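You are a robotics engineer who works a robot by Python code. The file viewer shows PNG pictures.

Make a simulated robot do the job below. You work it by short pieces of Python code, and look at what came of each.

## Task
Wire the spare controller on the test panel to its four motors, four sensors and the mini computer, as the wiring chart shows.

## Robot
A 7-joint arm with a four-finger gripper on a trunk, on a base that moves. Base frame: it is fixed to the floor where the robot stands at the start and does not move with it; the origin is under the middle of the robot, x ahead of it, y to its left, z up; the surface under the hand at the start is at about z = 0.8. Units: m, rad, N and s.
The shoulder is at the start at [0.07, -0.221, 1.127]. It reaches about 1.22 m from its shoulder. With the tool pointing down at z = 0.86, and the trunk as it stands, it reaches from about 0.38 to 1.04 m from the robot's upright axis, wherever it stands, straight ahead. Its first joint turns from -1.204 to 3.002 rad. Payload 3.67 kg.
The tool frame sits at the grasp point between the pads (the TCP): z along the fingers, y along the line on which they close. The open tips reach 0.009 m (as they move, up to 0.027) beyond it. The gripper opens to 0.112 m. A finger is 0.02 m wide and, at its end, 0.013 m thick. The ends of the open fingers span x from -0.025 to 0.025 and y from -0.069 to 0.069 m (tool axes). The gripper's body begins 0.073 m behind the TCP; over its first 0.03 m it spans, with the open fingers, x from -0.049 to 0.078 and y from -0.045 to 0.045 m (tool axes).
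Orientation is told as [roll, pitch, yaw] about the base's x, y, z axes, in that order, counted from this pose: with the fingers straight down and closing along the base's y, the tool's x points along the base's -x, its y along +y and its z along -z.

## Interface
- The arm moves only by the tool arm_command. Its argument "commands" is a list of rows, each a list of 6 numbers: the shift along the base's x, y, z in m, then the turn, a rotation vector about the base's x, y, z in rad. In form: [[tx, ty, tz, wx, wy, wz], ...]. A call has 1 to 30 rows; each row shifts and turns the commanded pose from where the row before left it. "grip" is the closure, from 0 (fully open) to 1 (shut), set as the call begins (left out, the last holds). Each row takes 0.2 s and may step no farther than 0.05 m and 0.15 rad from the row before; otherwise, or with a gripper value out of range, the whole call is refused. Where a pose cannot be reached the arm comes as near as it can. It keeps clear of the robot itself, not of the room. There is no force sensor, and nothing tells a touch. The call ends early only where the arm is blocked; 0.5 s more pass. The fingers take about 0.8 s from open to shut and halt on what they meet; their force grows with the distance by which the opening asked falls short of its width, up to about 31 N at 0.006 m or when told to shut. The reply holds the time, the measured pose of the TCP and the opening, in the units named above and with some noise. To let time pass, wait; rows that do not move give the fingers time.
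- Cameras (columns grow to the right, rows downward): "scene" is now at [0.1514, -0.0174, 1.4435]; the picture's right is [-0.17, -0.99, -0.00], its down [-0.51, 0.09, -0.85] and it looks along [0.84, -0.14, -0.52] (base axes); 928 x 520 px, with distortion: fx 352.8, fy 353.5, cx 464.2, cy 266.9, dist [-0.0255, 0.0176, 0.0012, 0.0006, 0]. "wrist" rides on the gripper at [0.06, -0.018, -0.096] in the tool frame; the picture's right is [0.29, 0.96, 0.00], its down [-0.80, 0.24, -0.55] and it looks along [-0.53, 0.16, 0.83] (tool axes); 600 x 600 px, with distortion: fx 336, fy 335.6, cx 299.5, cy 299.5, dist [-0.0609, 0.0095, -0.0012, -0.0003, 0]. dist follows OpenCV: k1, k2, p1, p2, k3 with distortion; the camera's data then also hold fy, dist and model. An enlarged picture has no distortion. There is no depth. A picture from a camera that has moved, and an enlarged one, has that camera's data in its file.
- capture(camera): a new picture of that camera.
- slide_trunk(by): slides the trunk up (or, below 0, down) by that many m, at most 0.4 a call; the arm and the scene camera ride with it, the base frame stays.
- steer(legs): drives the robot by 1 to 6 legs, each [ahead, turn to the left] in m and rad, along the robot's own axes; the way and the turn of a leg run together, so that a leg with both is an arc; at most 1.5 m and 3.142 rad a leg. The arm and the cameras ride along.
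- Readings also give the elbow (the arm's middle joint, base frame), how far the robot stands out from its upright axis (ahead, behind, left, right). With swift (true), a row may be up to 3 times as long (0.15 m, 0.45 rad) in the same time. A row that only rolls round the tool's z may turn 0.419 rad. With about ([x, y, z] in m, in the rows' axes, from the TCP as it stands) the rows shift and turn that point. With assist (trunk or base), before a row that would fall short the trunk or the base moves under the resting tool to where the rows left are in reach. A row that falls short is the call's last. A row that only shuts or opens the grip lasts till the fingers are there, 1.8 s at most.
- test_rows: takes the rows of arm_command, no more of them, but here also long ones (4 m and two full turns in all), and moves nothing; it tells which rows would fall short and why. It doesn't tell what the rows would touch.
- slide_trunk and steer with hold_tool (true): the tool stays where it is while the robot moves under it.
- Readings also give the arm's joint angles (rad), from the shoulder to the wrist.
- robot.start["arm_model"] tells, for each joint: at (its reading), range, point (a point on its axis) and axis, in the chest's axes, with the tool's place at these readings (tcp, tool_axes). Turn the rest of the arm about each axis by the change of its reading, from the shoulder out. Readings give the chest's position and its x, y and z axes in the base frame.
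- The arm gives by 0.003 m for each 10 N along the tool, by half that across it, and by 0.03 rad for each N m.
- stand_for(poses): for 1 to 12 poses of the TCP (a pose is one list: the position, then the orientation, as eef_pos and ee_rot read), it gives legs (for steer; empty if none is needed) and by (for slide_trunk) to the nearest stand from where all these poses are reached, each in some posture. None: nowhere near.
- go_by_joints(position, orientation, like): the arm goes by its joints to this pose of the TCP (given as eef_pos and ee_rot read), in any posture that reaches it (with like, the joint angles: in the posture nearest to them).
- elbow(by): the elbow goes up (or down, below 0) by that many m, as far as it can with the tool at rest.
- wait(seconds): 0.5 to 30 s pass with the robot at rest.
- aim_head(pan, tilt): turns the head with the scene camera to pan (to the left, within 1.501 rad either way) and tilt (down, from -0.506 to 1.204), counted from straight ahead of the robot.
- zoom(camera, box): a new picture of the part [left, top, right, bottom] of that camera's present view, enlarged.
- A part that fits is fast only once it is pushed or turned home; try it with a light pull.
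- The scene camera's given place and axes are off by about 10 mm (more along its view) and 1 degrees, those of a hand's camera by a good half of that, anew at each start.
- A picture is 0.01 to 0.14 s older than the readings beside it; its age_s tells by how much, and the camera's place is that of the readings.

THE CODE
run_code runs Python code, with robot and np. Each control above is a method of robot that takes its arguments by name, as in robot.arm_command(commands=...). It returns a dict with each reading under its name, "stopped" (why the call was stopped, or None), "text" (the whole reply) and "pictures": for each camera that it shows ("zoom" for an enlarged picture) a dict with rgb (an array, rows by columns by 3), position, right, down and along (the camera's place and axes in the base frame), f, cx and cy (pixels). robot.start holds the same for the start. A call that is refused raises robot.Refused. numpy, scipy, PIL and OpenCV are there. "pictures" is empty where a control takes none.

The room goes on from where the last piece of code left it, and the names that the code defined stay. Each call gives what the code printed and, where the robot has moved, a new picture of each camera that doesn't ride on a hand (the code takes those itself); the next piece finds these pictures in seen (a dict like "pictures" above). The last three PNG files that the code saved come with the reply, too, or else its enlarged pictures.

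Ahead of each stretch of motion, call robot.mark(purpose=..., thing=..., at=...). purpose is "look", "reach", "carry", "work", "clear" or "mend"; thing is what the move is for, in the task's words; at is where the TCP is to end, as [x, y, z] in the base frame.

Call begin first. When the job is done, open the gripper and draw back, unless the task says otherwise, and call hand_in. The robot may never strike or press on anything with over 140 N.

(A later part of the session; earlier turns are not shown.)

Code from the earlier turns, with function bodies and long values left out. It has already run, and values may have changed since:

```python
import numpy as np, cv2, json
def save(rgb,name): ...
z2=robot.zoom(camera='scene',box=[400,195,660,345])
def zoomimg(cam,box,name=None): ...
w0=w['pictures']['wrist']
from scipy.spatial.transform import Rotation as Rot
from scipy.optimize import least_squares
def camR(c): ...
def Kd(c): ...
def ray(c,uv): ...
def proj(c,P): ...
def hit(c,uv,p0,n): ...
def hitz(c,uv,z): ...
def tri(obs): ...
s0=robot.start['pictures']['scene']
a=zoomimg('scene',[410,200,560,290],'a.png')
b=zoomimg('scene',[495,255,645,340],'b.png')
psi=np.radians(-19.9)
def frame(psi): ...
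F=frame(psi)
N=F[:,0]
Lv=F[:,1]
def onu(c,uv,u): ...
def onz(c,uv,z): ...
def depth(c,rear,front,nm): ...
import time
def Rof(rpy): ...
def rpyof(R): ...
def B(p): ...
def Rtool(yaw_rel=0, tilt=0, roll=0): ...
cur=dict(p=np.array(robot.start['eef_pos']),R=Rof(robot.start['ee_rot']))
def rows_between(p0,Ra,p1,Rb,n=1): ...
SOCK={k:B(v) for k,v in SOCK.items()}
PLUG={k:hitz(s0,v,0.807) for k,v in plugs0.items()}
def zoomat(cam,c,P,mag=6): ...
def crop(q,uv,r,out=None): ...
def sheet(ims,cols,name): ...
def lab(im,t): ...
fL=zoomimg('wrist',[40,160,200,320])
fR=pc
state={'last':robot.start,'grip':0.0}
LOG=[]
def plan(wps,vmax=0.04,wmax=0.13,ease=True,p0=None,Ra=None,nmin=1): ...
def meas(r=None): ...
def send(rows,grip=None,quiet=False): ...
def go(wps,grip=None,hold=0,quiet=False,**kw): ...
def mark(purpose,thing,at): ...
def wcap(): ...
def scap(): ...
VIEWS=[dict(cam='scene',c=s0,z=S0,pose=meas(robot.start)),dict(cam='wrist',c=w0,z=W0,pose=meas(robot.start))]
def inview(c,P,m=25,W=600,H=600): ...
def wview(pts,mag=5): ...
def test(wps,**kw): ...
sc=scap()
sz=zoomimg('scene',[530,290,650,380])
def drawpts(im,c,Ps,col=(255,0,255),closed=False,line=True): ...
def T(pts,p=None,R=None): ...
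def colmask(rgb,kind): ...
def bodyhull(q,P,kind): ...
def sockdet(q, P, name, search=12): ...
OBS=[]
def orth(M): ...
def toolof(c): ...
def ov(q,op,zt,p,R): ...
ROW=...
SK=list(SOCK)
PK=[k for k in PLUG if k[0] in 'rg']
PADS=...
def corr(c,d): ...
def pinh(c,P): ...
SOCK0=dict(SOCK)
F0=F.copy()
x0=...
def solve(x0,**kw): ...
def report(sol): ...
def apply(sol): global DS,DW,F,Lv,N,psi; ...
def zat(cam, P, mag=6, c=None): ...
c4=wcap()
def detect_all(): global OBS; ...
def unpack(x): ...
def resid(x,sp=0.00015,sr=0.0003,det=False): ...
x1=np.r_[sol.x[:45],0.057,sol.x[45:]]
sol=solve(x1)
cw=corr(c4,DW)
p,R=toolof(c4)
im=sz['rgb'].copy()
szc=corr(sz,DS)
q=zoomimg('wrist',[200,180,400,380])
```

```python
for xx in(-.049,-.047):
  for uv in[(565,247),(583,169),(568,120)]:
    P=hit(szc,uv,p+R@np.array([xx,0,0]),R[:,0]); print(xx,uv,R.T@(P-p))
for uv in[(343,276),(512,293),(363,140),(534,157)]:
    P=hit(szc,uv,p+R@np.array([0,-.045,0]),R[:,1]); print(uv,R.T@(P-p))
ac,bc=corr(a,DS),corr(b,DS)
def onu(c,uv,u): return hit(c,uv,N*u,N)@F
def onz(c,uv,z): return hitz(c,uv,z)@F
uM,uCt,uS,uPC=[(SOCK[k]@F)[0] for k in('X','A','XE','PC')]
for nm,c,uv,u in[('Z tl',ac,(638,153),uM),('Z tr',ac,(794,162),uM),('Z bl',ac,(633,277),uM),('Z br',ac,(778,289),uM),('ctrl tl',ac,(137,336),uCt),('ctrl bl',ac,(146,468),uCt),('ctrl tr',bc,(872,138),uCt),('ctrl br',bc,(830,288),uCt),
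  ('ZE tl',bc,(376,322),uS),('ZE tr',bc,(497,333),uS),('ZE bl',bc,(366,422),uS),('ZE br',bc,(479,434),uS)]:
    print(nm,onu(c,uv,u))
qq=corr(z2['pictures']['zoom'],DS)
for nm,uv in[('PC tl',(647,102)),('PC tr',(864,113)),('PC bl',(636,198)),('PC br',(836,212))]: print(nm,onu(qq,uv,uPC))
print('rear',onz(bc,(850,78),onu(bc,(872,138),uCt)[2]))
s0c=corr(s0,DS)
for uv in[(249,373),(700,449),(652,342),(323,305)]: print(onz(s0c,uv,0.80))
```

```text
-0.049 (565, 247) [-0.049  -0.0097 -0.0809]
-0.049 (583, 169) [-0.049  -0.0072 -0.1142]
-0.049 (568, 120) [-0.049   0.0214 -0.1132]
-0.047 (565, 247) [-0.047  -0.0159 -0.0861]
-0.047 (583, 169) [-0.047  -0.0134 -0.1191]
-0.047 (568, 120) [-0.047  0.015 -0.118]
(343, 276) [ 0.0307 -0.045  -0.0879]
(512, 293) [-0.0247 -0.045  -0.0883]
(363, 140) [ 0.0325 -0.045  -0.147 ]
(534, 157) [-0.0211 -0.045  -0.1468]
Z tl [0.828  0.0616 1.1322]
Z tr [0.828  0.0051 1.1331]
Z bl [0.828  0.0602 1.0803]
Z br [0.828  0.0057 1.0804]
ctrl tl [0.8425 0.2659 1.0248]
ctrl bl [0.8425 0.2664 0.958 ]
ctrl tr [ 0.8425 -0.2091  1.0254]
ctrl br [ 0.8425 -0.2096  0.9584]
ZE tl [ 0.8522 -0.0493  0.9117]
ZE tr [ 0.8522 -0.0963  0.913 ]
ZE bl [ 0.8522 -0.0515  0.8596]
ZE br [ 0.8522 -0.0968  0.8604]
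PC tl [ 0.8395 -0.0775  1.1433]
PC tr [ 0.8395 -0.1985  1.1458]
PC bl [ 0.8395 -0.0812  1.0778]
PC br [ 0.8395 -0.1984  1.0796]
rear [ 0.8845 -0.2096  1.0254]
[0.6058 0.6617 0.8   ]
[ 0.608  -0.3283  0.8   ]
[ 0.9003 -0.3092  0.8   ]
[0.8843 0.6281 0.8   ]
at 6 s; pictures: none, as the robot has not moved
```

```python
from scipy.spatial import ConvexHull
from scipy.ndimage import map_coordinates
def sph(n=7):
    a=np.linspace(0,2*np.pi,4*n,endpoint=False); b=np.linspace(-np.pi/2,np.pi/2,2*n+1)
    A,Bb=np.meshgrid(a,b); return np.c_[np.sin(Bb).ravel(),(np.cos(Bb)*np.cos(A)).ravel(),(np.cos(Bb)*np.sin(A)).ravel()]
SP=sph(4)
DIM={'r':dict(L=.026,W=.012,H=.012,rr=.0015,l=.013,w=.0035,h=.0035,ch=.002),
     'g':dict(L=.025,W=.019,H=.012,rr=.0015,l=.009,w=.014,h=.005,ch=.0015),
     'u':dict(L=.025,W=.019,H=.010,rr=.0015,l=.009,w=.012,h=.0045,ch=.0015)}
def model(kind,D=None):
    # plug frame: origin at the shoulder, x to the tip, z up
    D=D or DIM[kind]; L,W,H,rr=D['L'],D['W'],D['H'],D['rr']
    if kind=='r':
        a=np.linspace(0,2*np.pi,48,endpoint=False); t=np.linspace(0,np.pi/2,5)
        prof=[(-rr+rr*np.sin(k),W/2-rr+rr*np.cos(k)) for k in t]+[(-L+rr-rr*np.sin(k),W/2-rr+rr*np.cos(k)) for k in t]
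        rev=lambda pr:np.array([[x,r*np.cos(k),r*np.sin(k)] for x,r in pr for k in a])
        body=rev(prof); r=D['w']/2
        nose=rev([(0,r)]+[(D['l']-D['ch']+D['ch']*np.sin(k),r*np.cos(k)) for k in t])
    else:
        body=np.concatenate([SP*rr+np.array([-L/2+sx*(L/2-rr),sy*(W/2-rr),sz_*(H/2-rr)]) for sx in(-1,1) for sy in(-1,1) for sz_ in(-1,1)])
        w,h,l,ch=D['w']/2,D['h']/2,D['l'],D['ch']; c2=D.get('c2',0.001)
        nose=np.array([[x,sy*(w-e),sz_*(h-e)] for x,e in((0,0),(l-ch,0),(l,c2)) for sy in(-1,1) for sz_ in(-1,1)])
    a=np.linspace(0,2*np.pi,16,endpoint=False)
    boot=np.array([[x,r*np.cos(k),r*np.sin(k)] for x,r in((-L,.004),(-L-.008,.0028)) for k in a])
    return [body,nose,boot]
def pin2(c,P):
    q=(P-c['position'])@camR(c); return q[:,:2]/q[:,2:]*c['f']+[c['cx'],c['cy']]
def hull2(uv):
    return cv2.convexHull(uv.astype(np.float32),returnPoints=False)[:,0]
def inside(poly,pts,m=0):
    poly=poly.astype(np.float32); return np.array([cv2.pointPolygonTest(poly,(float(x),float(y)),True)>-m for x,y in pts])
def fingerpolys(c,p,R,op):
    out=[]; zt=0.027
    for s in(-1,1):
        for x0,x1 in((-.0252,-.0048),(.0048,.0252)):
            pts=[[x,s*y,z] for x in(x0,x1) for y,z in((op/2-.0005,zt),(op/2+.013,zt),(op/2+.002,zt-.045),(op/2+.017,zt-.045))]
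            uv=pin2(c,T(pts,p,R)); out.append(uv[hull2(uv)])
            pts=[[x,s*y,z] for x in(x0,x1) for y,z in((op/2+.002,zt-.045),(op/2+.02,zt-.045),(.018,-.066),(.036,-.075))]
            uv=pin2(c,T(pts,p,R)); out.append(uv[hull2(uv)])
    return out
def contour_samples(c,parts,Rp,tp,occ=(),step=5,use=(0,1)):
    uvs=[pin2(c,m@Rp.T+tp) for m in parts]; hs=[hull2(u) for u in uvs]; polys=[u[h] for u,h in zip(uvs,hs)]
    out=[]
    for i in use:
        h=hs[i]; u=uvs[i][h]; M=parts[i][h]; nx=np.roll(np.arange(len(h)),-1)
        seg=np.linalg.norm(u[nx]-u,axis=1); cs=np.r_[0,np.cumsum(seg)]
        ss=np.arange(step/2,cs[-1],step); j=np.searchsorted(cs,ss)-1; t=((ss-cs[j])/seg[j])[:,None]
        X=M[j]*(1-t)+M[nx[j]]*t; pt=pin2(c,X@Rp.T+tp); e=(u[nx[j]]-u[j])/seg[j][:,None]; n=np.c_[e[:,1],-e[:,0]]
        n*=np.sign(((pt-u.mean(0))*n).sum(1))[:,None]
        ok=np.ones(len(pt),bool)
        for k in range(len(parts)):
            if k!=i: ok&=~inside(polys[k],pt,2)
        for o in occ: ok&=~inside(o,pt,4)
        H,W=c['rgb'].shape[:2]; ok&=(pt[:,0]>8)&(pt[:,0]<W-8)&(pt[:,1]>8)&(pt[:,1]<H-8)
        out.append((i,X[ok],pt[ok],n[ok]))
    return out,polys
def feat(c,kind):
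    key='_f'+kind
    f=cv2.GaussianBlur(c['rgb'].astype(np.float32),(0,0),0.8)
    return f
def edges(f,pt,n,rng,kind,part):
    ts=np.arange(-rng-2,rng+2.01,0.5); tg=np.c_[-n[:,1],n[:,0]]
    prof=0
    for o in(-1.5,0,1.5):
        S=pt[:,None]+ts[None,:,None]*n[:,None]+o*tg[:,None]
        prof=prof+np.stack([map_coordinates(f[...,k],[S[...,1],S[...,0]],order=1,mode='nearest') for k in range(3)],-1)/3
    r,g,b=prof[...,0],prof[...,1],prof[...,2]
    if part==0 and kind in'rg':
        s=(r-1.6*g) if kind=='r' else (g-0.75*r-0.45*b)
        gr=-(s[:,4:]-s[:,:-4]); gr=gr/(prof.mean(2)[:,2:-2]+15)
    else:
        gr=np.linalg.norm(prof[:,4:]-prof[:,:-4],axis=2)/(prof.mean(2)[:,2:-2]+15)
    tt=ts[2:-2]; w=gr*np.exp(-0.5*(tt/(rng*1.0))**2); j=np.argmax(w,1); j=np.clip(j,1,len(tt)-2); i=np.arange(len(j))
    a,b_,c_=gr[i,j-1],gr[i,j],gr[i,j+1]; den=a-2*b_+c_; off=np.where(den<-1e-6,np.clip(0.5*(a-c_)/np.where(den<-1e-6,den,-1),-1,1),0)
    return tt[j]+off*0.5,np.clip(b_/0.15,0,1)
def fit(kind,views,posefn,x0,scale,prior=None,rngs=(1.2,0.8,0.5,0.3,0.25),dimfn=None,use=(0,1),wn=0.6):
    # views: list of (corrected picture, occluding polygons); posefn(x)->(R,t)
    x=np.array(x0,float); fs=[feat(c,kind) for c,_ in views]
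    for rg in rngs:
        Rp,tp=posefn(x); parts=model(kind,dimfn(x) if dimfn else None); data=[]
        for (c,occ),f in zip(views,fs):
            s=c['f']/((tp-c['position'])@c['along'])/1000
            cs,_=contour_samples(c,parts,Rp,tp,occ,step=max(3,0.5*s),use=use)
            for i,X,pt,n in cs:
                if len(pt)==0: continue
                o,w=edges(f,pt,n,max(1.5,rg*s),kind,i); data.append((c,i,X,pt+o[:,None]*n,n,w*(1 if i==0 else wn)/max(0.08*s,0.5)/3,s,pt))
        def res(y):
            Rp,tp=posefn(y); out=[]
            if dimfn: pp=model(kind,dimfn(y))
            for c,i,X,e,n,w,s,pt in data:
                if dimfn: 
                    u=pin2(c,pp[i]@Rp.T+tp); dd=(u@n.T).max(0)-(e*n).sum(1)
                else: dd=((pin2(c,X@Rp.T+tp)-e)*n).sum(1)
                out.append(dd*w)
            if prior: out.append(prior(y))
            return np.concatenate(out)
        s_=least_squares(res,x,x_scale=scale,loss='cauchy',f_scale=0.6,diff_step=None); x=s_.x
    try: sd=np.sqrt(np.diag(np.linalg.inv(s_.jac.T@s_.jac)))
    except Exception: sd=None
    return x,sd,data
def overlay(c,kind,Rp,tp,occ=(),D=None,size=400,data=None,rad=None):
    parts=model(kind,D); ctr=pin2(c,(tp+Rp[:,0]*(-0.008))[None])[0]; s=c['f']/((tp-c['position'])@c['along'])/1000
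    r=(rad or 28)*s; im=np.ascontiguousarray(crop(c,ctr,r,size)); k=size/(2*r)
    im=np.clip(im.astype(float)*min(3,110/max(im.mean(),1)),0,255).astype(np.uint8)
    cs,polys=contour_samples(c,parts,Rp,tp,occ,step=max(3,0.9*s))
    for i,X,pt,n in cs:
        for u in (pt-ctr+r)*k: cv2.circle(im,(int(u[0]*16),int(u[1]*16)),14,(255,255,0) if i==0 else (0,255,255),-1,cv2.LINE_AA,4)
    return cv2.resize(im,(size,size)) if im.shape[0]!=size else im
def Rz(a): return Rot.from_rotvec([0,0,a]).as_matrix()
ZT=0.8001
def tableviews(k,vis=None):
    return [(corr(v['z'][k],DS if v['cam']=='scene' else DW),()) for vi,v in enumerate(VIEWS) if k in v['z'] and (vi in vis)]
ims=[]
for k,vis in(('r3R',(0,3)),('r1L',(0,2,3)),('g3R',(0,2,3)),('g4R',(0,2,3,4))):
    kind=k[0]; D0=DIM[kind]; yaw0=psi+(np.pi/2 if k[-1]=='L' else -np.pi/2); t0=PLUG[k]+Rz(yaw0)[:,0]*D0['L']/2
    keys=['L','W','l','w','ch']+(['H','h'] if kind!='r' else [])
    dimfn=lambda x:{**D0,**{kk:x[4+i] for i,kk in enumerate(keys)}}
    posefn=lambda x:(Rz(x[3]),x[:3])
    x0=np.r_[t0,yaw0,[D0[kk] for kk in keys]]; sc_=np.r_[[.001]*3,.03,[.001]*len(keys)]
    vs=tableviews(k,vis)
    x,sd,data=fit(kind,vs,posefn,x0,sc_,prior=lambda y:(y-x0)/(sc_*2),dimfn=dimfn)
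    print(k,x[:3]@F,np.degrees(x[3]-psi),{kk:round(x[4+i]*1000,2) for i,kk in enumerate(keys)},sd*1000)
    ims+=[overlay(c,kind,*posefn(x),D=dimfn(x),size=300) for c,_ in vs]
sheet(ims,4,'a.png')
for v,l in zip(VIEWS[2:],LOG):
    p_,R_=toolof(v['c']); print((p_-l['pc'])*1000,np.degrees(Rot.from_matrix(R_@l['Rc'].T).as_rotvec()))
p_,R_=toolof(w0); print((p_-np.array(robot.start['eef_pos']))*1000)
```

```text
r3R [ 0.7272 -0.1398  0.8062] -90.6459826759255 {'L': np.float64(25.77), 'W': np.float64(11.55), 'l': np.float64(13.85), 'w': np.float64(3.33), 'ch': np.float64(2.12)} [0.0864 0.1639 0.1802 4.9486 0.2723 0.1222 0.4586 0.2451 1.2   ]
r1L [0.747  0.1545 0.8063] 90.84342303151195 {'L': np.float64(25.8), 'W': np.float64(11.59), 'l': np.float64(13.67), 'w': np.float64(1.14), 'ch': np.float64(0.0)} [0.1121 0.0784 0.2216 3.3255 0.2048 0.0864 3.1811 0.1269 3.1933]
g3R [0.7033 0.0174 0.806 ] -87.16536337830689 {'L': np.float64(25.1), 'W': np.float64(19.73), 'l': np.float64(9.4), 'w': np.float64(13.47), 'ch': np.float64(1.49), 'H': np.float64(10.93), 'h': np.float64(3.75)} [0.0878 0.1941 0.1875 4.9432 0.2126 0.155  0.2404 0.3069 2.     0.3809 1.3154]
g4R [ 0.6508 -0.0464  0.8042] -90.18768694389354 {'L': np.float64(25.47), 'W': np.float64(19.45), 'l': np.float64(7.73), 'w': np.float64(13.2), 'ch': np.float64(0.32), 'H': np.float64(12.98), 'h': np.float64(7.23)} [0.0664 0.0768 0.1268 3.3903 0.0939 0.126  0.1252 0.221  0.1286 0.3996 0.7442]
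[-1.5385 -1.494  -0.5896] [ 0.0932 -0.2294 -0.0831]
[-1.479  -1.5296  1.0512] [-0.0488  0.2584 -0.2358]
[-1.1105 -1.0891  0.0046] [-0.0032  0.0158  0.1024]
[0.1651 0.2897 0.8398]
at 6 s; pictures: a.png
```

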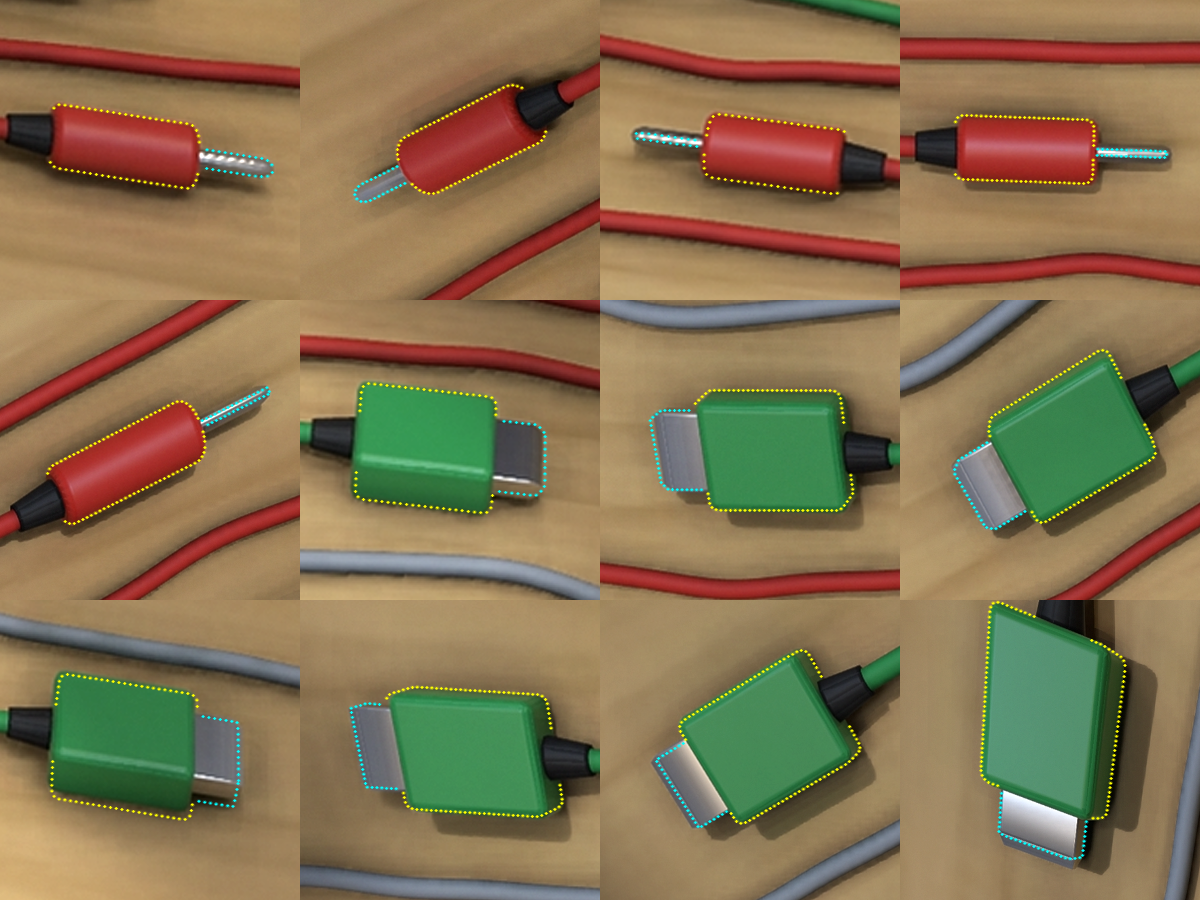

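```python
q=VIEWS[4]['z']['g4R']; qc=corr(q,DW); h=bodyhull(qc,PLUG['g4R'],'g'); print(h[0],proj(qc,PLUG['g4R']),q['f'],q['cx'],q['cy'])
ims=[]
for k in('g4R','g1R'):
    qc=corr(VIEWS[4]['z'][k],DW); yaw0=psi-np.pi/2; t0=PLUG[k]+Rz(yaw0)[:,0]*.0125
    ims.append(overlay(qc,'g',Rz(yaw0),t0,size=500))
sheet(ims,2,'a.png')
sc=scap(); ims=[]
for k in('g4R','g1R','g3R','r3R'):
    qn=zat('scene',PLUG[k],6,sc); h=bodyhull(corr(qn,DS),PLUG[k],k[0]); print(k,h[0]-proj(corr(qn,DS),PLUG[k]))
print(sc['position'],sc['along'],s0['position'],s0['along'])
```

```text
Traceback (most recent call last):
  File "code21", line 2, in <module>
    q=VIEWS[4]['z']['g4R']; qc=corr(q,DW); h=bodyhull(qc,PLUG['g4R'],'g'); print(h[0],proj(qc,PLUG['g4R']),q['f'],q['cx'],q['cy'])
                                                                                 ~^^^
TypeError: 'NoneType' object is not subscriptable
at 6 s; pictures: none, as the robot has not moved
```

```python
print(proj(qc,PLUG['g4R']),q['f'],q['cx'],q['cy'],q['rgb'].shape); save(q['rgb'],'b.png')
ims=[]
for k in('g4R','g1R'):
    qc=corr(VIEWS[4]['z'][k],DW); yaw0=psi-np.pi/2; t0=PLUG[k]+Rz(yaw0)[:,0]*.0125
    ims.append(overlay(qc,'g',Rz(yaw0),t0,size=500))
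sheet(ims,2,'a.png')
sc=scap(); ims=[]
for k in('g4R','g1R','g3R','r3R'):
    qn=zat('scene',PLUG[k],6,sc); h=bodyhull(corr(qn,DS),PLUG[k],k[0]); print(k,h[0]-proj(corr(qn,DS),PLUG[k]))
print(sc['position'],sc['along'],s0['position'],s0['along'])
```

```text
[298.3731 196.0379] 1204.9 785.2 1142.9 (600, 600, 3)
g4R [-1.0403  0.3399]
g1R [-0.3473  0.4695]
g3R [-1.4924  0.3225]
r3R [-2.1632  0.2304]
[ 0.1519 -0.0174  1.4434] [ 0.8413 -0.1428 -0.5214] [ 0.1514 -0.0174  1.4435] [ 0.8415 -0.1428 -0.5211]
at 6 s; pictures: b.png, a.png
```

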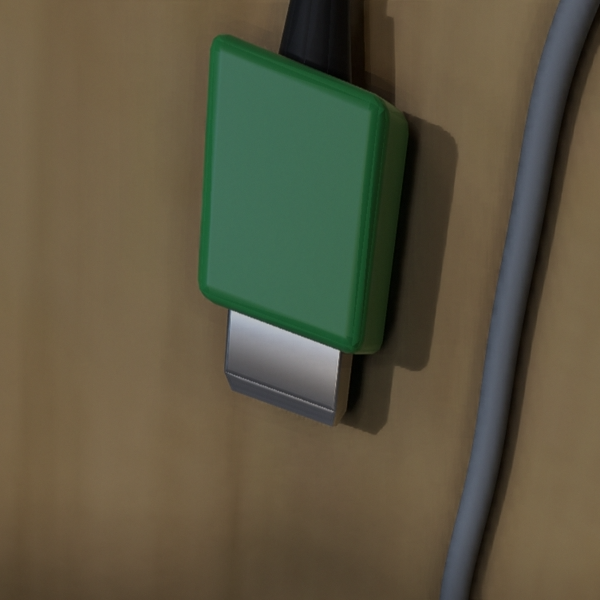

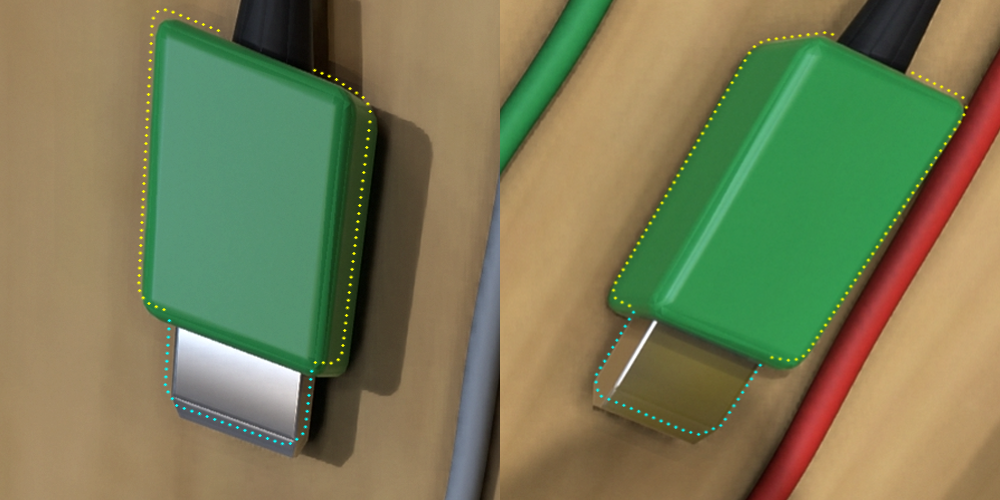

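```python
def colmask(rgb,kind):
    f=cv2.GaussianBlur(rgb.astype(np.float32),(0,0),1.0)+1; r,g,b=f[...,0],f[...,1],f[...,2]
    if kind=='r': return (r/g>1.9)&(r>35)
    if kind=='g': return (g/r>1.2)&(g/b>1.2)&(g>22)
    if kind=='u': return (b/r>0.98)&(b/g>0.98)&(b>45)
# model-based centre: centroid of the projected body hull minus projected centre corrects the perspective bias
def hullbias(qc,k):
    yaw0=psi+(np.pi/2 if k[-1]=='L' else -np.pi/2); t0=PLUG[k]+Rz(yaw0)[:,0]*DIM[k[0]]['L']/2
    u=pin2(qc,model(k[0])[0]@Rz(yaw0).T+t0); M=cv2.moments(cv2.convexHull(u.astype(np.float32)))
    return np.array([M['m10']/M['m00'],M['m01']/M['m00']])-pin2(qc,PLUG[k][None])[0]
DIM['r'].update(L=.026,W=.0117,H=.0117,l=.014); DIM['g'].update(L=.0252,W=.0195,H=.0117,l=.009,w=.0135)
detect_all()
for o in OBS:
    if o[1] in PLUG:
        bb=hullbias(corr(o[2],DS if o[0]==0 else DW),o[1]); o[3]=o[3]-bb
        if o[0]==4: print(o[1],bb)
def corr(c,d):
    Rc=orth(camR(c)); R2=Rc@Rot.from_rotvec(d[3:6]).as_matrix()
    o=dict(c); o['position']=np.array(c['position'])+Rc@d[:3]; o['right'],o['down'],o['along']=R2.T
    if len(d)>6:
        o['f']=c['f']*(1+d[6])
        if 'fy' in c: o['fy']=c['fy']*(1+d[6])
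    return o
_unpack=unpack
def unpack(x):
    d,pts=_unpack(x[:-2]); d['dw']=np.r_[d['dw'],x[-2]]; d['ds']=np.r_[d['ds'],x[-1]]; return d,pts
def resid(x,sp=0.00015,sr=0.0003,det=False,sf=0.02):
    d,pts=unpack(x); out=[]; e=[]
    for vi,k,q,uv in OBS:
        c=corr(q,d['ds']) if VIEWS[vi]['cam']=='scene' else corr(corr(q,d['dv'][vi]),d['dw'])
        p,z=pinh(c,pts[k]); mm=(p-uv)*z/c['f']*1000; e.append(mm)
        out+=list(mm/((0.07+0.15*z) if k in SOCK else (0.12+0.15*z)))
    pT,RT=toolof(w0)
    for q,s,xx,tip,uv in PADS:
        xx=xx+d['pad'][3]*(1 if xx in(.025,-.005) else -1)
        P=pT+RT@np.array([xx,s*(d['pad'][0] if tip else d['pad'][4]),d['pad'][1] if tip else d['pad'][2]])
        p,z=pinh(corr(q,d['dw']),P); mm=(p-uv)*z/q['f']*1000; e.append(mm); out+=list(mm/(0.3 if tip else 1.0))
    out+=[(d['pad'][0]-0.056)/0.001,(d['pad'][1]-0.009)/0.0005,d['pad'][3]/0.0004]
    out+=list(d['dw']/np.array([.006]*3+[.012]*3+[sf]))+list(d['ds']/np.array([.012]*3+[.02]*3+[sf]))
    out+=list((d['dv']/np.array([sp]*3+[sr]*3)).ravel())
    out+=[((d['u'][0]-d['u'][1])+0.0145)/0.0015,((d['u'][3]-d['u'][1])+0.003)/0.0015]
    return (np.array(e) if det else np.array(out))
x1=np.r_[sol.x,0,0]
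for kw in(dict(sf=1e-5),dict(sf=0.02),dict(sf=1e-5,sp=0.0005,sr=0.001),dict(sf=0.02,sp=0.0005,sr=0.001)):
    s_=solve(x1,**kw); print(kw); report(s_)
```

```text
g4R [-4.13   -9.1786]
g1R [ 6.7268 -8.2046]
{'sf': 1e-05}
cost 26.58897955926774 n 237
dw [ 0.001   0.0043 -0.0135  0.0087  0.0034  0.006  -0.    ]
ds [ 0.0109  0.0022 -0.0162  0.0012 -0.0015  0.0133 -0.    ]
psi -0.37559208208473566
u [0.8289 0.8434 0.8527 0.8404]
z [1.0975 0.9811 0.8757 1.1026]
v [ 0.2715  0.1916  0.1119  0.0321  0.2273  0.1773  0.1272  0.0772  0.0172 -0.0309 -0.0788 -0.1268 -0.178   0.0522 -0.0119 -0.076  -0.1399 -0.1421]
zp [0.8052 0.8047]
pad [ 0.0563  0.009  -0.0355  0.0002  0.059 ]
sd [0.2292 0.3415 0.8775 0.8259 1.2938 1.1221 1.5363 1.6723 0.6593 1.7305 2.0723 0.7257 1.4171 1.6046 0.5698 0.4852 1.6046 1.2595 1.0591 1.049  1.2494] [1.0953 1.0612 0.3537 0.5018 0.9815 0.1586]
dv [[-0.      0.      0.      0.     -0.      0.    ]
 [ 0.0124 -0.0618 -0.0061  0.1521  0.1065 -0.0461]
 [-0.1113  0.05   -0.068  -0.0154 -0.1729  0.2282]
 [ 0.2103  0.0668  0.0167 -0.168   0.1652 -0.1866]
 [-0.0612 -0.0978  0.0312  0.045  -0.1303  0.0725]]
0 r3R [ 0.4996 -0.1553]
rms 0.09774125050111729 0.460978535477544
{'sf': 0.02}
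cost 26.08232332269432 n 237
dw [ 0.0009  0.0043 -0.0129  0.0088  0.0037  0.0059 -0.0014]
ds [ 0.0111  0.0025 -0.015   0.0015 -0.0017  0.0132 -0.0019]
psi -0.37547149342134295
u [0.829  0.8435 0.8529 0.8405]
z [1.0973 0.9809 0.8754 1.1024]
v [ 0.2715  0.1916  0.1118  0.032   0.2273  0.1773  0.1271  0.0771  0.017  -0.0311 -0.079  -0.1271 -0.1783  0.052  -0.0121 -0.0762 -0.1402 -0.1424]
zp [0.8049 0.8045]
pad [ 0.0562  0.009  -0.0354  0.0002  0.0588]
sd [0.2347 0.3387 1.0088 0.8148 1.3385 1.1318 1.573  1.9071 4.1805 2.0376 2.1159 0.7278 1.4218 1.6096 0.5838 0.5072 1.6096 1.2597 1.0616 1.0713 1.2577] [1.109  1.0819 0.373  0.5018 0.9863 0.1565]
dv [[-0.     -0.      0.     -0.      0.      0.    ]
 [ 0.0387 -0.0397 -0.014   0.1201  0.1535 -0.0296]
 [-0.1498  0.0375 -0.036  -0.0055 -0.2273  0.1803]
 [ 0.1318  0.058   0.0355 -0.1572  0.1385 -0.1844]
 [-0.0489 -0.0832  0.0001  0.0483 -0.1145  0.0795]]
0 r3R [ 0.4775 -0.1594]
rms 0.0986265048544396 0.45862105898974004
{'sf': 1e-05, 'sp': 0.0005, 'sr': 0.001}
cost 22.347745136633158 n 237
dw [ 0.0009  0.0043 -0.0135  0.0088  0.0041  0.0051 -0.    ]
ds [ 0.0119  0.0019 -0.0162  0.0007 -0.0029  0.0129 -0.    ]
psi -0.37461969116374155
u [0.8289 0.8434 0.8527 0.8404]
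z [1.0975 0.9811 0.8757 1.1026]
v [ 0.2707  0.1909  0.1112  0.0314  0.2266  0.1767  0.1266  0.0765  0.0165 -0.0315 -0.0794 -0.1274 -0.1786  0.0515 -0.0125 -0.0766 -0.1405 -0.1428]
zp [0.8052 0.8048]
pad [ 0.0564  0.009  -0.0355  0.0002  0.0591]
sd [0.2726 0.3701 1.0407 1.3158 1.6153 1.5937 1.762  1.7204 1.0285 1.7837 2.3822 1.0793 2.0414 1.677  0.7498 0.6936 1.677  1.4024 1.2692 1.2976 1.396 ] [1.35   1.3278 0.4217 0.503  1.0017 0.1537]
dv [[ 0.     -0.     -0.     -0.     -0.      0.    ]
 [-0.0521 -0.2047 -0.148   0.3896  0.3343 -0.0855]
 [-0.2536  0.1184 -0.1334  0.4034 -0.047   0.4289]
 [ 0.2516 -0.046   0.0608 -0.4108  0.1127 -0.4742]
 [ 0.1047 -0.2641 -0.0197 -0.1294 -0.5962  0.5172]]
0 r3R [ 0.4979 -0.1571]
rms 0.09276935164795576 0.4586862529516911
{'sf': 0.02, 'sp': 0.0005, 'sr': 0.001}
cost 22.203866985497662 n 237
dw [ 0.0008  0.0043 -0.0133  0.0088  0.0044  0.005  -0.0009]
ds [ 0.0122  0.0022 -0.0149  0.0011 -0.0033  0.0128 -0.0019]
psi -0.3744700412851977
u [0.8289 0.8434 0.8528 0.8404]
z [1.0975 0.9811 0.8756 1.1025]
v [ 0.2707  0.1908  0.1111  0.0313  0.2266  0.1766  0.1265  0.0764  0.0164 -0.0317 -0.0795 -0.1276 -0.1787  0.0514 -0.0127 -0.0767 -0.1407 -0.1429]
zp [0.8051 0.8047]
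pad [ 0.0563  0.009  -0.0355  0.0002  0.059 ]
sd [0.2911 0.3691 1.1522 1.3348 1.7283 1.6151 1.8367 1.9582 4.2905 2.1263 2.4932 1.088  2.0851 1.6775 0.7511 0.6971 1.6775 1.4003 1.2654 1.2997 1.3987] [1.3512 1.3324 0.4301 0.5029 1.0057 0.1524]
dv [[-0.      0.      0.     -0.     -0.      0.    ]
 [-0.0154 -0.1576 -0.1561  0.374   0.3721 -0.0953]
 [-0.2787  0.1083 -0.0838  0.3852 -0.0706  0.3611]
 [ 0.1978 -0.0477  0.0892 -0.4257  0.1188 -0.4875]
 [ 0.096  -0.2511 -0.0627 -0.1013 -0.6316  0.57  ]]
0 r3R [ 0.504  -0.1503]
rms 0.09323097366031083 0.45632448798093217
at 6 s; pictures: a.png
```

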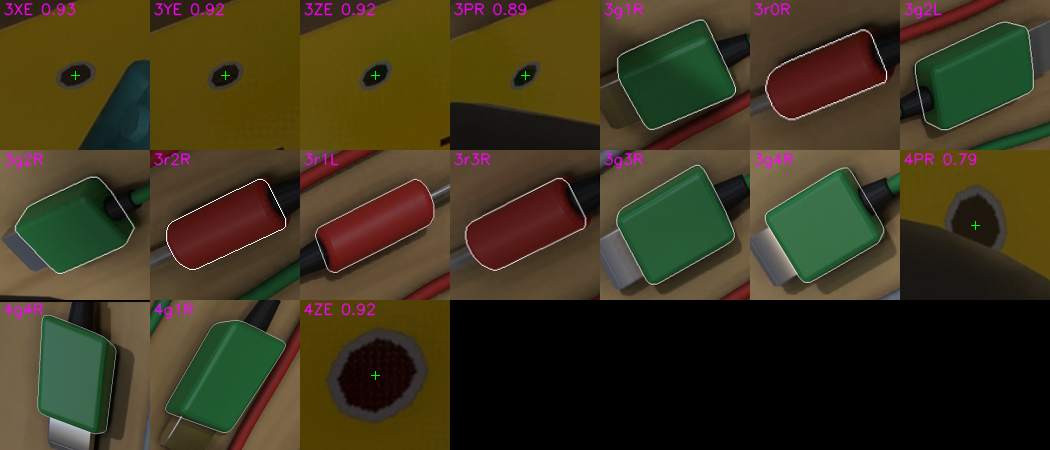

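```python
sol=solve(x1,sf=1e-5); apply(sol); ZT=0.7993
cur['p']=cur['p']+np.array([-0.0012,-0.0012,0.0])
def true(): 
    c=wcap(); return toolof(c)
def err(show=True):
    p,R=true(); e=(p-cur['p']); er=Rot.from_matrix(R@cur['R'].T).as_rotvec()
    if show: print('true uvz',p@F,'err mm',(e@F*1000).round(2),'deg',np.degrees(er@F).round(2))
    return e,er
def fit_table(kind,views,t0,yaw0,rngs=(2,1.2,0.8,0.5,0.3),free=False):
    zc=ZT+DIM[kind]['H']/2
    posefn=lambda x:(Rot.from_euler('xyz',[x[5],x[4],x[3]]).as_matrix(),x[:3])
    x0=np.r_[t0[:2],zc,yaw0,0,0]; sig=np.array([.005,.005,.0002 if not free else .003,.2,.003 if not free else .15,.003 if (not free or kind=='r') else .15])
    x,sd,data=fit(kind,views,posefn,x0,np.r_[[.001]*3,[.03]*3],prior=lambda y:(y-x0)/sig*0.5,rngs=rngs,wn=0.3)
    return posefn(x)+(sd,)
def grasp_pose(kind,Rp,tp,alpha,prot,h0=0.0,lean=0,zt=0.027):
    yaw=np.arctan2(Rp[1,0],Rp[0,0]); R=Rof([0,-np.radians(alpha),yaw]); dvec=Rz(yaw)[:,0]
    C=R@np.array([.025,0,zt]); Fc=R@np.array([-.025,0,zt])
    p=np.r_[tp[:2],0]-dvec*(prot+Fc@dvec); p[2]=ZT+h0-C[2]
    return p,R
k='r3R'; yaw0=psi-np.pi/2
vs=tableviews(k,(0,3)); p4,R4=toolof(c4); qc=corr(VIEWS[4]['z'][k],DW); vs.append((qc,fingerpolys(qc,p4,R4,0.0224)))
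Rp,tp,sd=fit_table('r',vs,PLUG[k]+Rz(yaw0)[:,0]*.013,yaw0); print(tp@F,np.degrees(np.arctan2(Rp[1,0],Rp[0,0])-psi))
pg,Rg=grasp_pose('r',Rp,tp,6,0.016,h0=0.0003); print(pg@F,np.degrees(rpyof(Rg)))
mark('reach','red cable plug',pg)
go([(pg+[0,0,0.018],Rg,0.02),(pg,Rg,0.009)],grip=0.84)
e=err()
def wz(Pt,mag=4):
    c=wcap(); p,R=toolof(c); q=corr(zat('wrist',p+R@np.array(Pt),mag,c),DW); return q,p,R
q,p,R=wz([-0.025,0,0.022],3); save(q['rgb'],'a.png')
sq=corr(zat('scene',tp+[0,0,0.01],6),DS); save(sq['rgb'],'b.png')
```

```text
[ 0.7277 -0.1415  0.8046] -90.51482036479173
[ 0.7281 -0.0978  0.8291] [  -0.       -6.     -112.0347]
t=7.6 uvz=[ 0.7284 -0.0941  0.8304] err_mm=[0.3129 3.7059 1.3347] rot_err_deg=[-0.2442  0.1162 -0.0481] open=0.0185 stopped=None
true uvz [ 0.7282 -0.0943  0.8307] err mm [0.12 3.46 1.63] deg [-0.24  0.07  0.05]
at 8 s; pictures: scene, a.png, b.png
```

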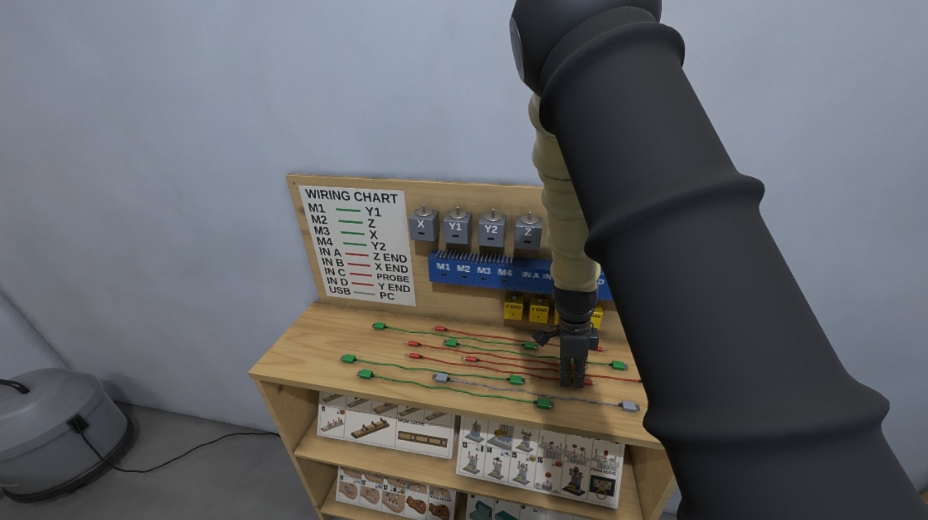

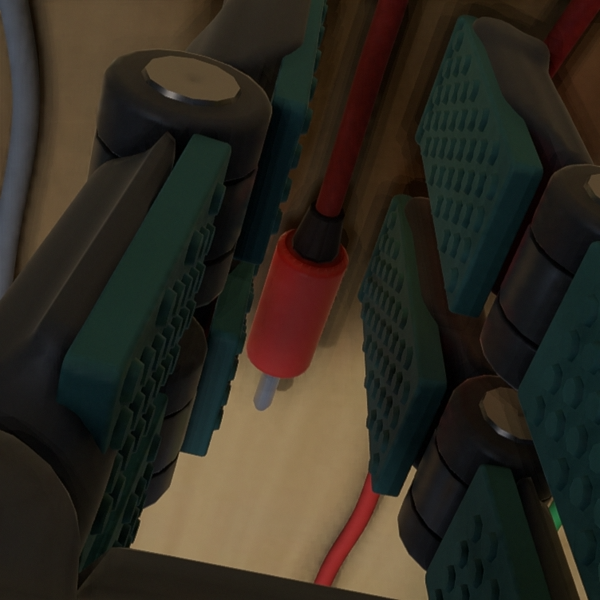

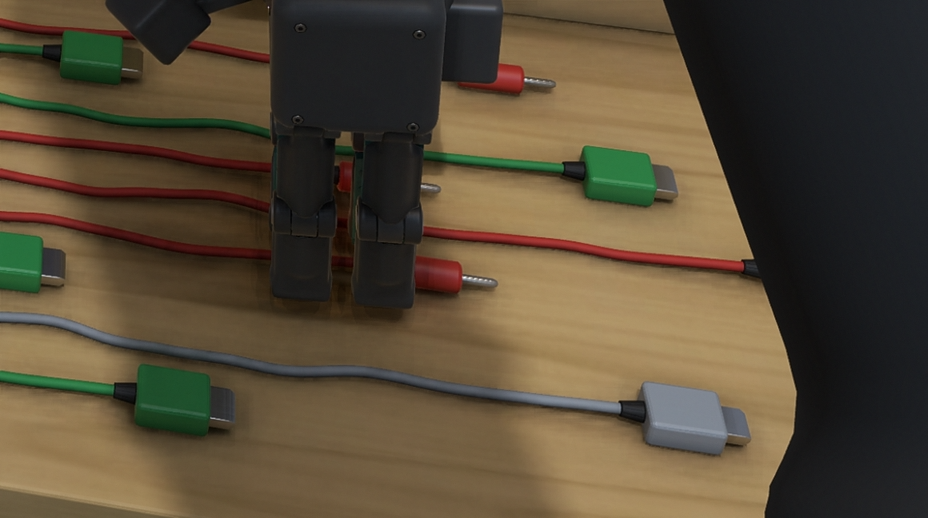

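```python
print(state['last']['text'])
e,er=err()
send([list(-e)+[0,0,0]]+[[0.]*6])
p,R=true(); print('to goal mm',(p-pg)@F*1000); e2=err()
print('corner height',(p+R@np.array([.025,0,.027]))[2]-ZT)
```

```text
t: 7.6
eef_pos: [0.6431, -0.3547, 0.8304]
ee_rot: [-0.002, -0.109, -1.956]
opening: 0.0185
joint angles: [2.351, -0.096, -0.304, 2.012, 0.422, -0.436, 1.41]
elbow: [0.4653, -0.184, 1.4657]
joints allow a turn about the tool's z of: [1.396, -5.76]
trunk travel left (down, up): [-0.575, 0.265]
robot x, y, heading: [-0.0018, 0.0016, -0.001]
stands out: [0.721, 0.28, 0.3, 0.399]
chest position: [-0.0001, -0.0003, 1.1252]
chest axes: [[1.0, 0.0, -0.0002], [0.0, 1.0, 0.0001], [0.0002, -0.0001, 1.0]]
head pan, tilt: [-0.168, 0.548]
true uvz [ 0.7282 -0.0943  0.8307] err mm [0.12 3.46 1.63] deg [-0.24  0.07  0.05]
t=8.2 uvz=[ 0.7295 -0.0985  0.8289] err_mm=[1.5221 2.7573 1.46  ] rot_err_deg=[-0.2442  0.1162 -0.0481] open=0.0185 stopped=None
to goal mm [-0.6253 -1.9355  0.6324]
true uvz [ 0.7274 -0.0997  0.8297] err mm [-0.51  1.52  2.26] deg [-0.13 -0.06  0.19]
corner height 0.0008830985390309021
at 8 s; pictures: scene
```

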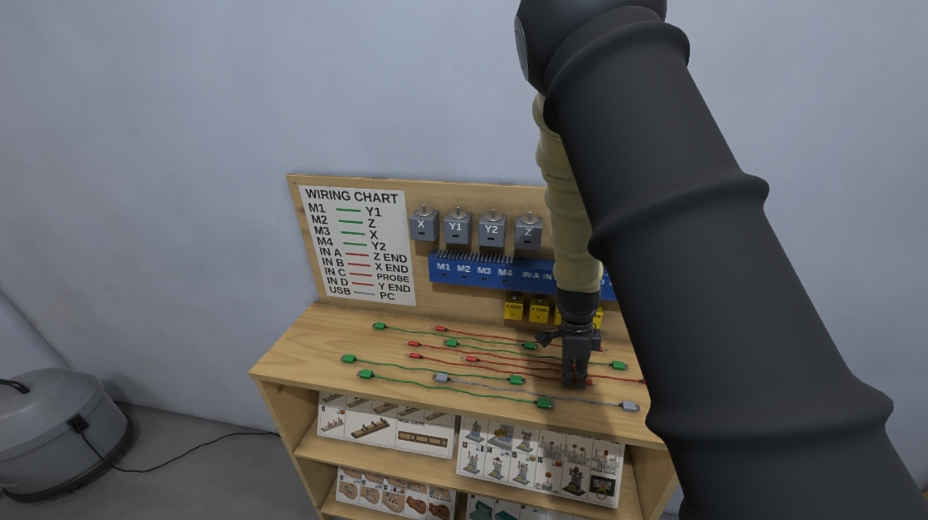

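```python
def inhand_table(kind,t0,yaw0,op,mag=4):
    c=wcap(); p,R=toolof(c); q=corr(zat('wrist',t0,mag,c),DW); occ=fingerpolys(q,p,R,op)
    Rp,tp,sd=fit_table(kind,[(q,occ)],t0,yaw0); return Rp,tp,q,occ,p,R
for i in range(2):
    Rp2,tp2,q2,occ,p,R=inhand_table('r',tp,psi-np.pi/2,0.0185); print(p@F,(tp2-tp)@F*1000,np.degrees(np.arctan2(Rp2[1,0],Rp2[0,0])-psi))
    time.sleep(0.5)
save(overlay(q2,'r',Rp2,tp2,occ,size=600),'a.png')
c=wcap(); print(proj(corr(c,DW),SOCK['ZE']),proj(corr(c,DW),SOCK['PR']))
for k in('ZE','PR'):
    qs=corr(zat('wrist',SOCK[k],6,c),DW); uv,s_,I,bb=sockdet(qs,SOCK[k],k,4); print(k,s_,(hit(qs,uv,SOCK[k],N)-SOCK[k])@F*1000)
save(c['rgb'],'b.png')
```

```text
[ 0.7274 -0.0997  0.8297] [ 0.1531 -0.9846  0.3808] -90.07543598886866
[ 0.7274 -0.0997  0.8297] [ 0.1936 -1.2619  0.1641] -90.13944323678082
[692.0164 416.6105] [546.8829 495.9852]
ZE 0.15719376504421234 [ -0.  -11.3  -9.9]
PR 0.31632229685783386 [-0.   6.1  4. ]
at 8 s; pictures: a.png, b.png
```

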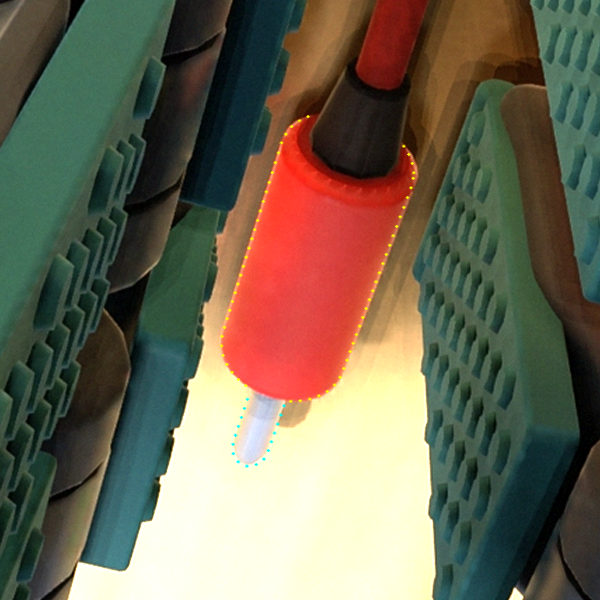

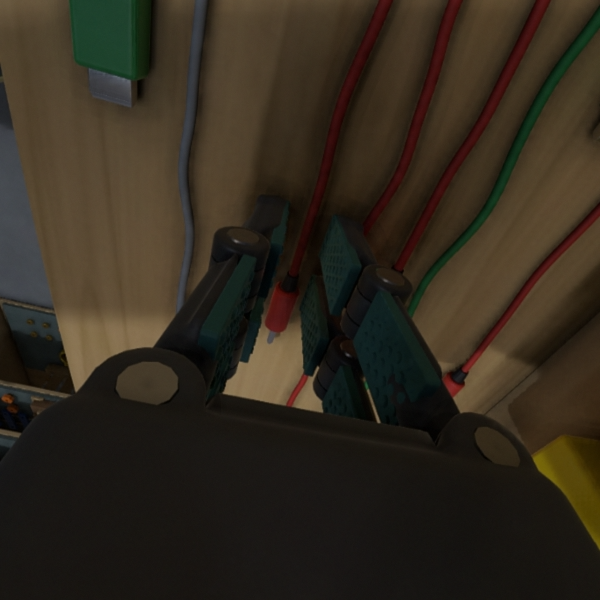

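```python
DIM['r'].update(w=.003,l=.0137)
send([[0.]*6],grip=1.0)
err()
def fit_hand(kind,Rt0,tt0,op,sig=None,extra=(),mag=5,rngs=(1.5,1.0,0.6,0.4,0.25),show='a.png',wn=0.6):
    # plug pose in the tool frame, from the wrist camera
    c=wcap(); p,R=toolof(c); q=corr(zat('wrist',p+R@(tt0+Rt0[:,0]*-0.004),mag,c),DW); occ=fingerpolys(q,p,R,op)
    posefn=lambda x:(R@Rt0@Rot.from_rotvec(x[3:]).as_matrix(),p+R@(tt0+Rt0@x[:3]))
    sig=np.array(sig if sig is not None else [.003,.001,.003,.001 if kind=='r' else .05,.1,.03])
    views=[(q,occ)]+list(extra)
    x,sd,data=fit(kind,views,posefn,np.zeros(6),np.r_[[.001]*3,[.03]*3],prior=lambda y:y/sig*0.4,rngs=rngs,wn=wn)
    Rw,tw=posefn(x); Rt,tt=R.T@Rw,R.T@(tw-p)
    return Rt,tt,x,sd,(q,occ,Rw,tw,p,R)
def desc(kind,Rt,tt):
    dvec=Rt[:,0]; Fc=np.array([-.025,0,.027]); tip=tt+dvec*DIM[kind]['l']
    return f"alpha {np.degrees(np.arctan2(dvec[2],-dvec[0])):.2f} side {np.degrees(np.arcsin(dvec[1])):.2f} roll {np.degrees(np.arcsin(Rt[1,2])):.2f} prot {(tt-Fc)@dvec*1000:.2f} depth {(tt-Fc)@Rt[:,2]*1000:.2f} shoulder {(tt*1000).round(2)} tip {(tip*1000).round(2)}"
p,R=true(); Rt0,tt0=R.T@Rp2,R.T@(tp2-p); print(desc('r',Rt0,tt0))
Rt,tt,x,sd,info=fit_hand('r',Rt0,tt0,0.0117); print(desc('r',Rt,tt),sd*1000)
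q,occ,Rw,tw,p,R=info
sq=corr(zat('scene',tw,6),DS)
sheet([overlay(q,'r',Rw,tw,occ,size=500),overlay(sq,'r',Rw,tw,fingerpolys(sq,p,R,.0117),size=500)],2,'a.png')
```

```text
t=8.7 uvz=[ 0.7295 -0.0987  0.8289] err_mm=[1.5954 2.5712 1.46  ] rot_err_deg=[-0.1306  0.0011  0.0214] open=0.012 stopped=None
true uvz [ 0.7275 -0.0999  0.8297] err mm [-0.42  1.38  2.24] deg [-0.12 -0.02  0.18]
alpha 6.30 side 0.19 roll 0.03 prot 15.13 depth -0.70 shoulder [-39.96   0.57  29.36] tip [-53.57   0.62  30.86]
alpha 4.67 side 0.68 roll 0.02 prot 16.02 depth -1.99 shoulder [-40.8    0.11  30.28] tip [-54.45   0.28  31.4 ] [ 2.3867  0.4256  2.3785  2.4999 30.9256 12.2361]
at 9 s; pictures: scene, a.png
```

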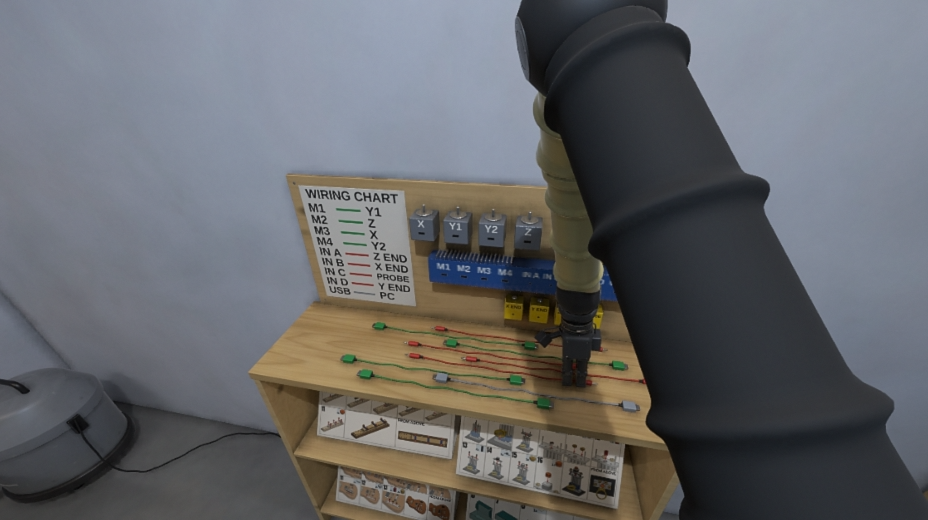

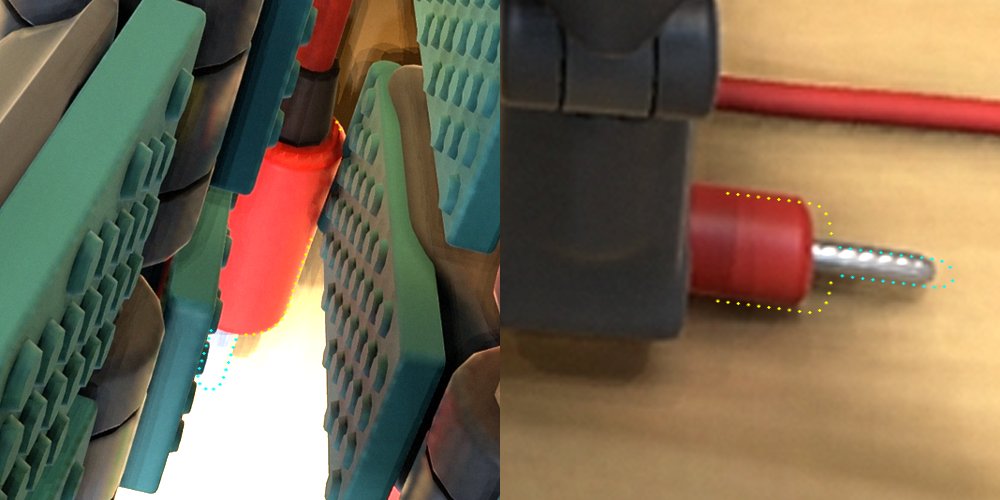

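```python
def bright(im,g=0.6): return (255*(np.asarray(im)/255.)**g).astype(np.uint8)
sq=corr(zoomimg('scene',[548,355,608,395]),DS)
im=bright(sq['rgb']).copy()
for y in(-.006,-.019):
    for x0,x1 in((-.025,-.005),(.005,.025)):
        drawpts(im,sq,T([[x0,y,.027-(0.0065 if y<-.01 else 0)],[x1,y,.027-(0.0065 if y<-.01 else 0)],[x1,y,-.015],[x0,y,-.015]],p,R),closed=True,col=(0,255,255) if y<-.01 else (255,0,255))
drawpts(im,sq,[tp,tp+Rp[:,0]*.0137],col=(0,255,0),line=False)
save(im,'a.png')
c5=wcap(); q5=corr(zat('wrist',p+R@np.array([-.02,0,.02]),3,c5),DW); im=bright(q5['rgb']).copy()
for s in(-1,1):
    for x0,x1 in((-.025,-.005),(.005,.025)):
        drawpts(im,q5,T([[x0,s*.006,.027],[x1,s*.006,.027],[x1,s*.009,-.018],[x0,s*.009,-.018]],p,R),closed=True)
drawpts(im,q5,[tp,tp+Rp[:,0]*.0137],col=(0,255,0),line=False)
save(im,'b.png')
k='g4R'; yaw0=psi-np.pi/2; t0=PLUG[k]+Rz(yaw0)[:,0]*.0126
g5=corr(zat('wrist',t0,4,c5),DW)
for vs in([tableviews(k,(2,3,4))],[tableviews(k,(4,))+[(g5,())]],[tableviews(k,(2,3))+[(g5,())]]):
    Rq,tq,sd=fit_table('g',vs[0],t0,yaw0,free=True); print(tq@F,np.degrees(Rot.from_matrix(Rq).as_euler('xyz')),sd*1000)
save(overlay(g5,'g',Rq,tq,size=500),'c.png')
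```

```text
[ 0.6507 -0.047   0.804 ] [   4.2205   -0.2207 -111.6009] [0.0426 0.0454 0.142  2.937  9.8462 7.6098]
[ 0.6518 -0.0472  0.8069] [   0.236    -0.4592 -111.4495] [ 0.079   0.0571  0.1896  4.827  13.0692 13.2127]
[ 0.6507 -0.0466  0.805 ] [   1.9024   -0.4588 -111.4613] [ 0.072   0.0751  0.1505  3.6753 11.9934  9.4879]
at 9 s; pictures: a.png, b.png, c.png
```

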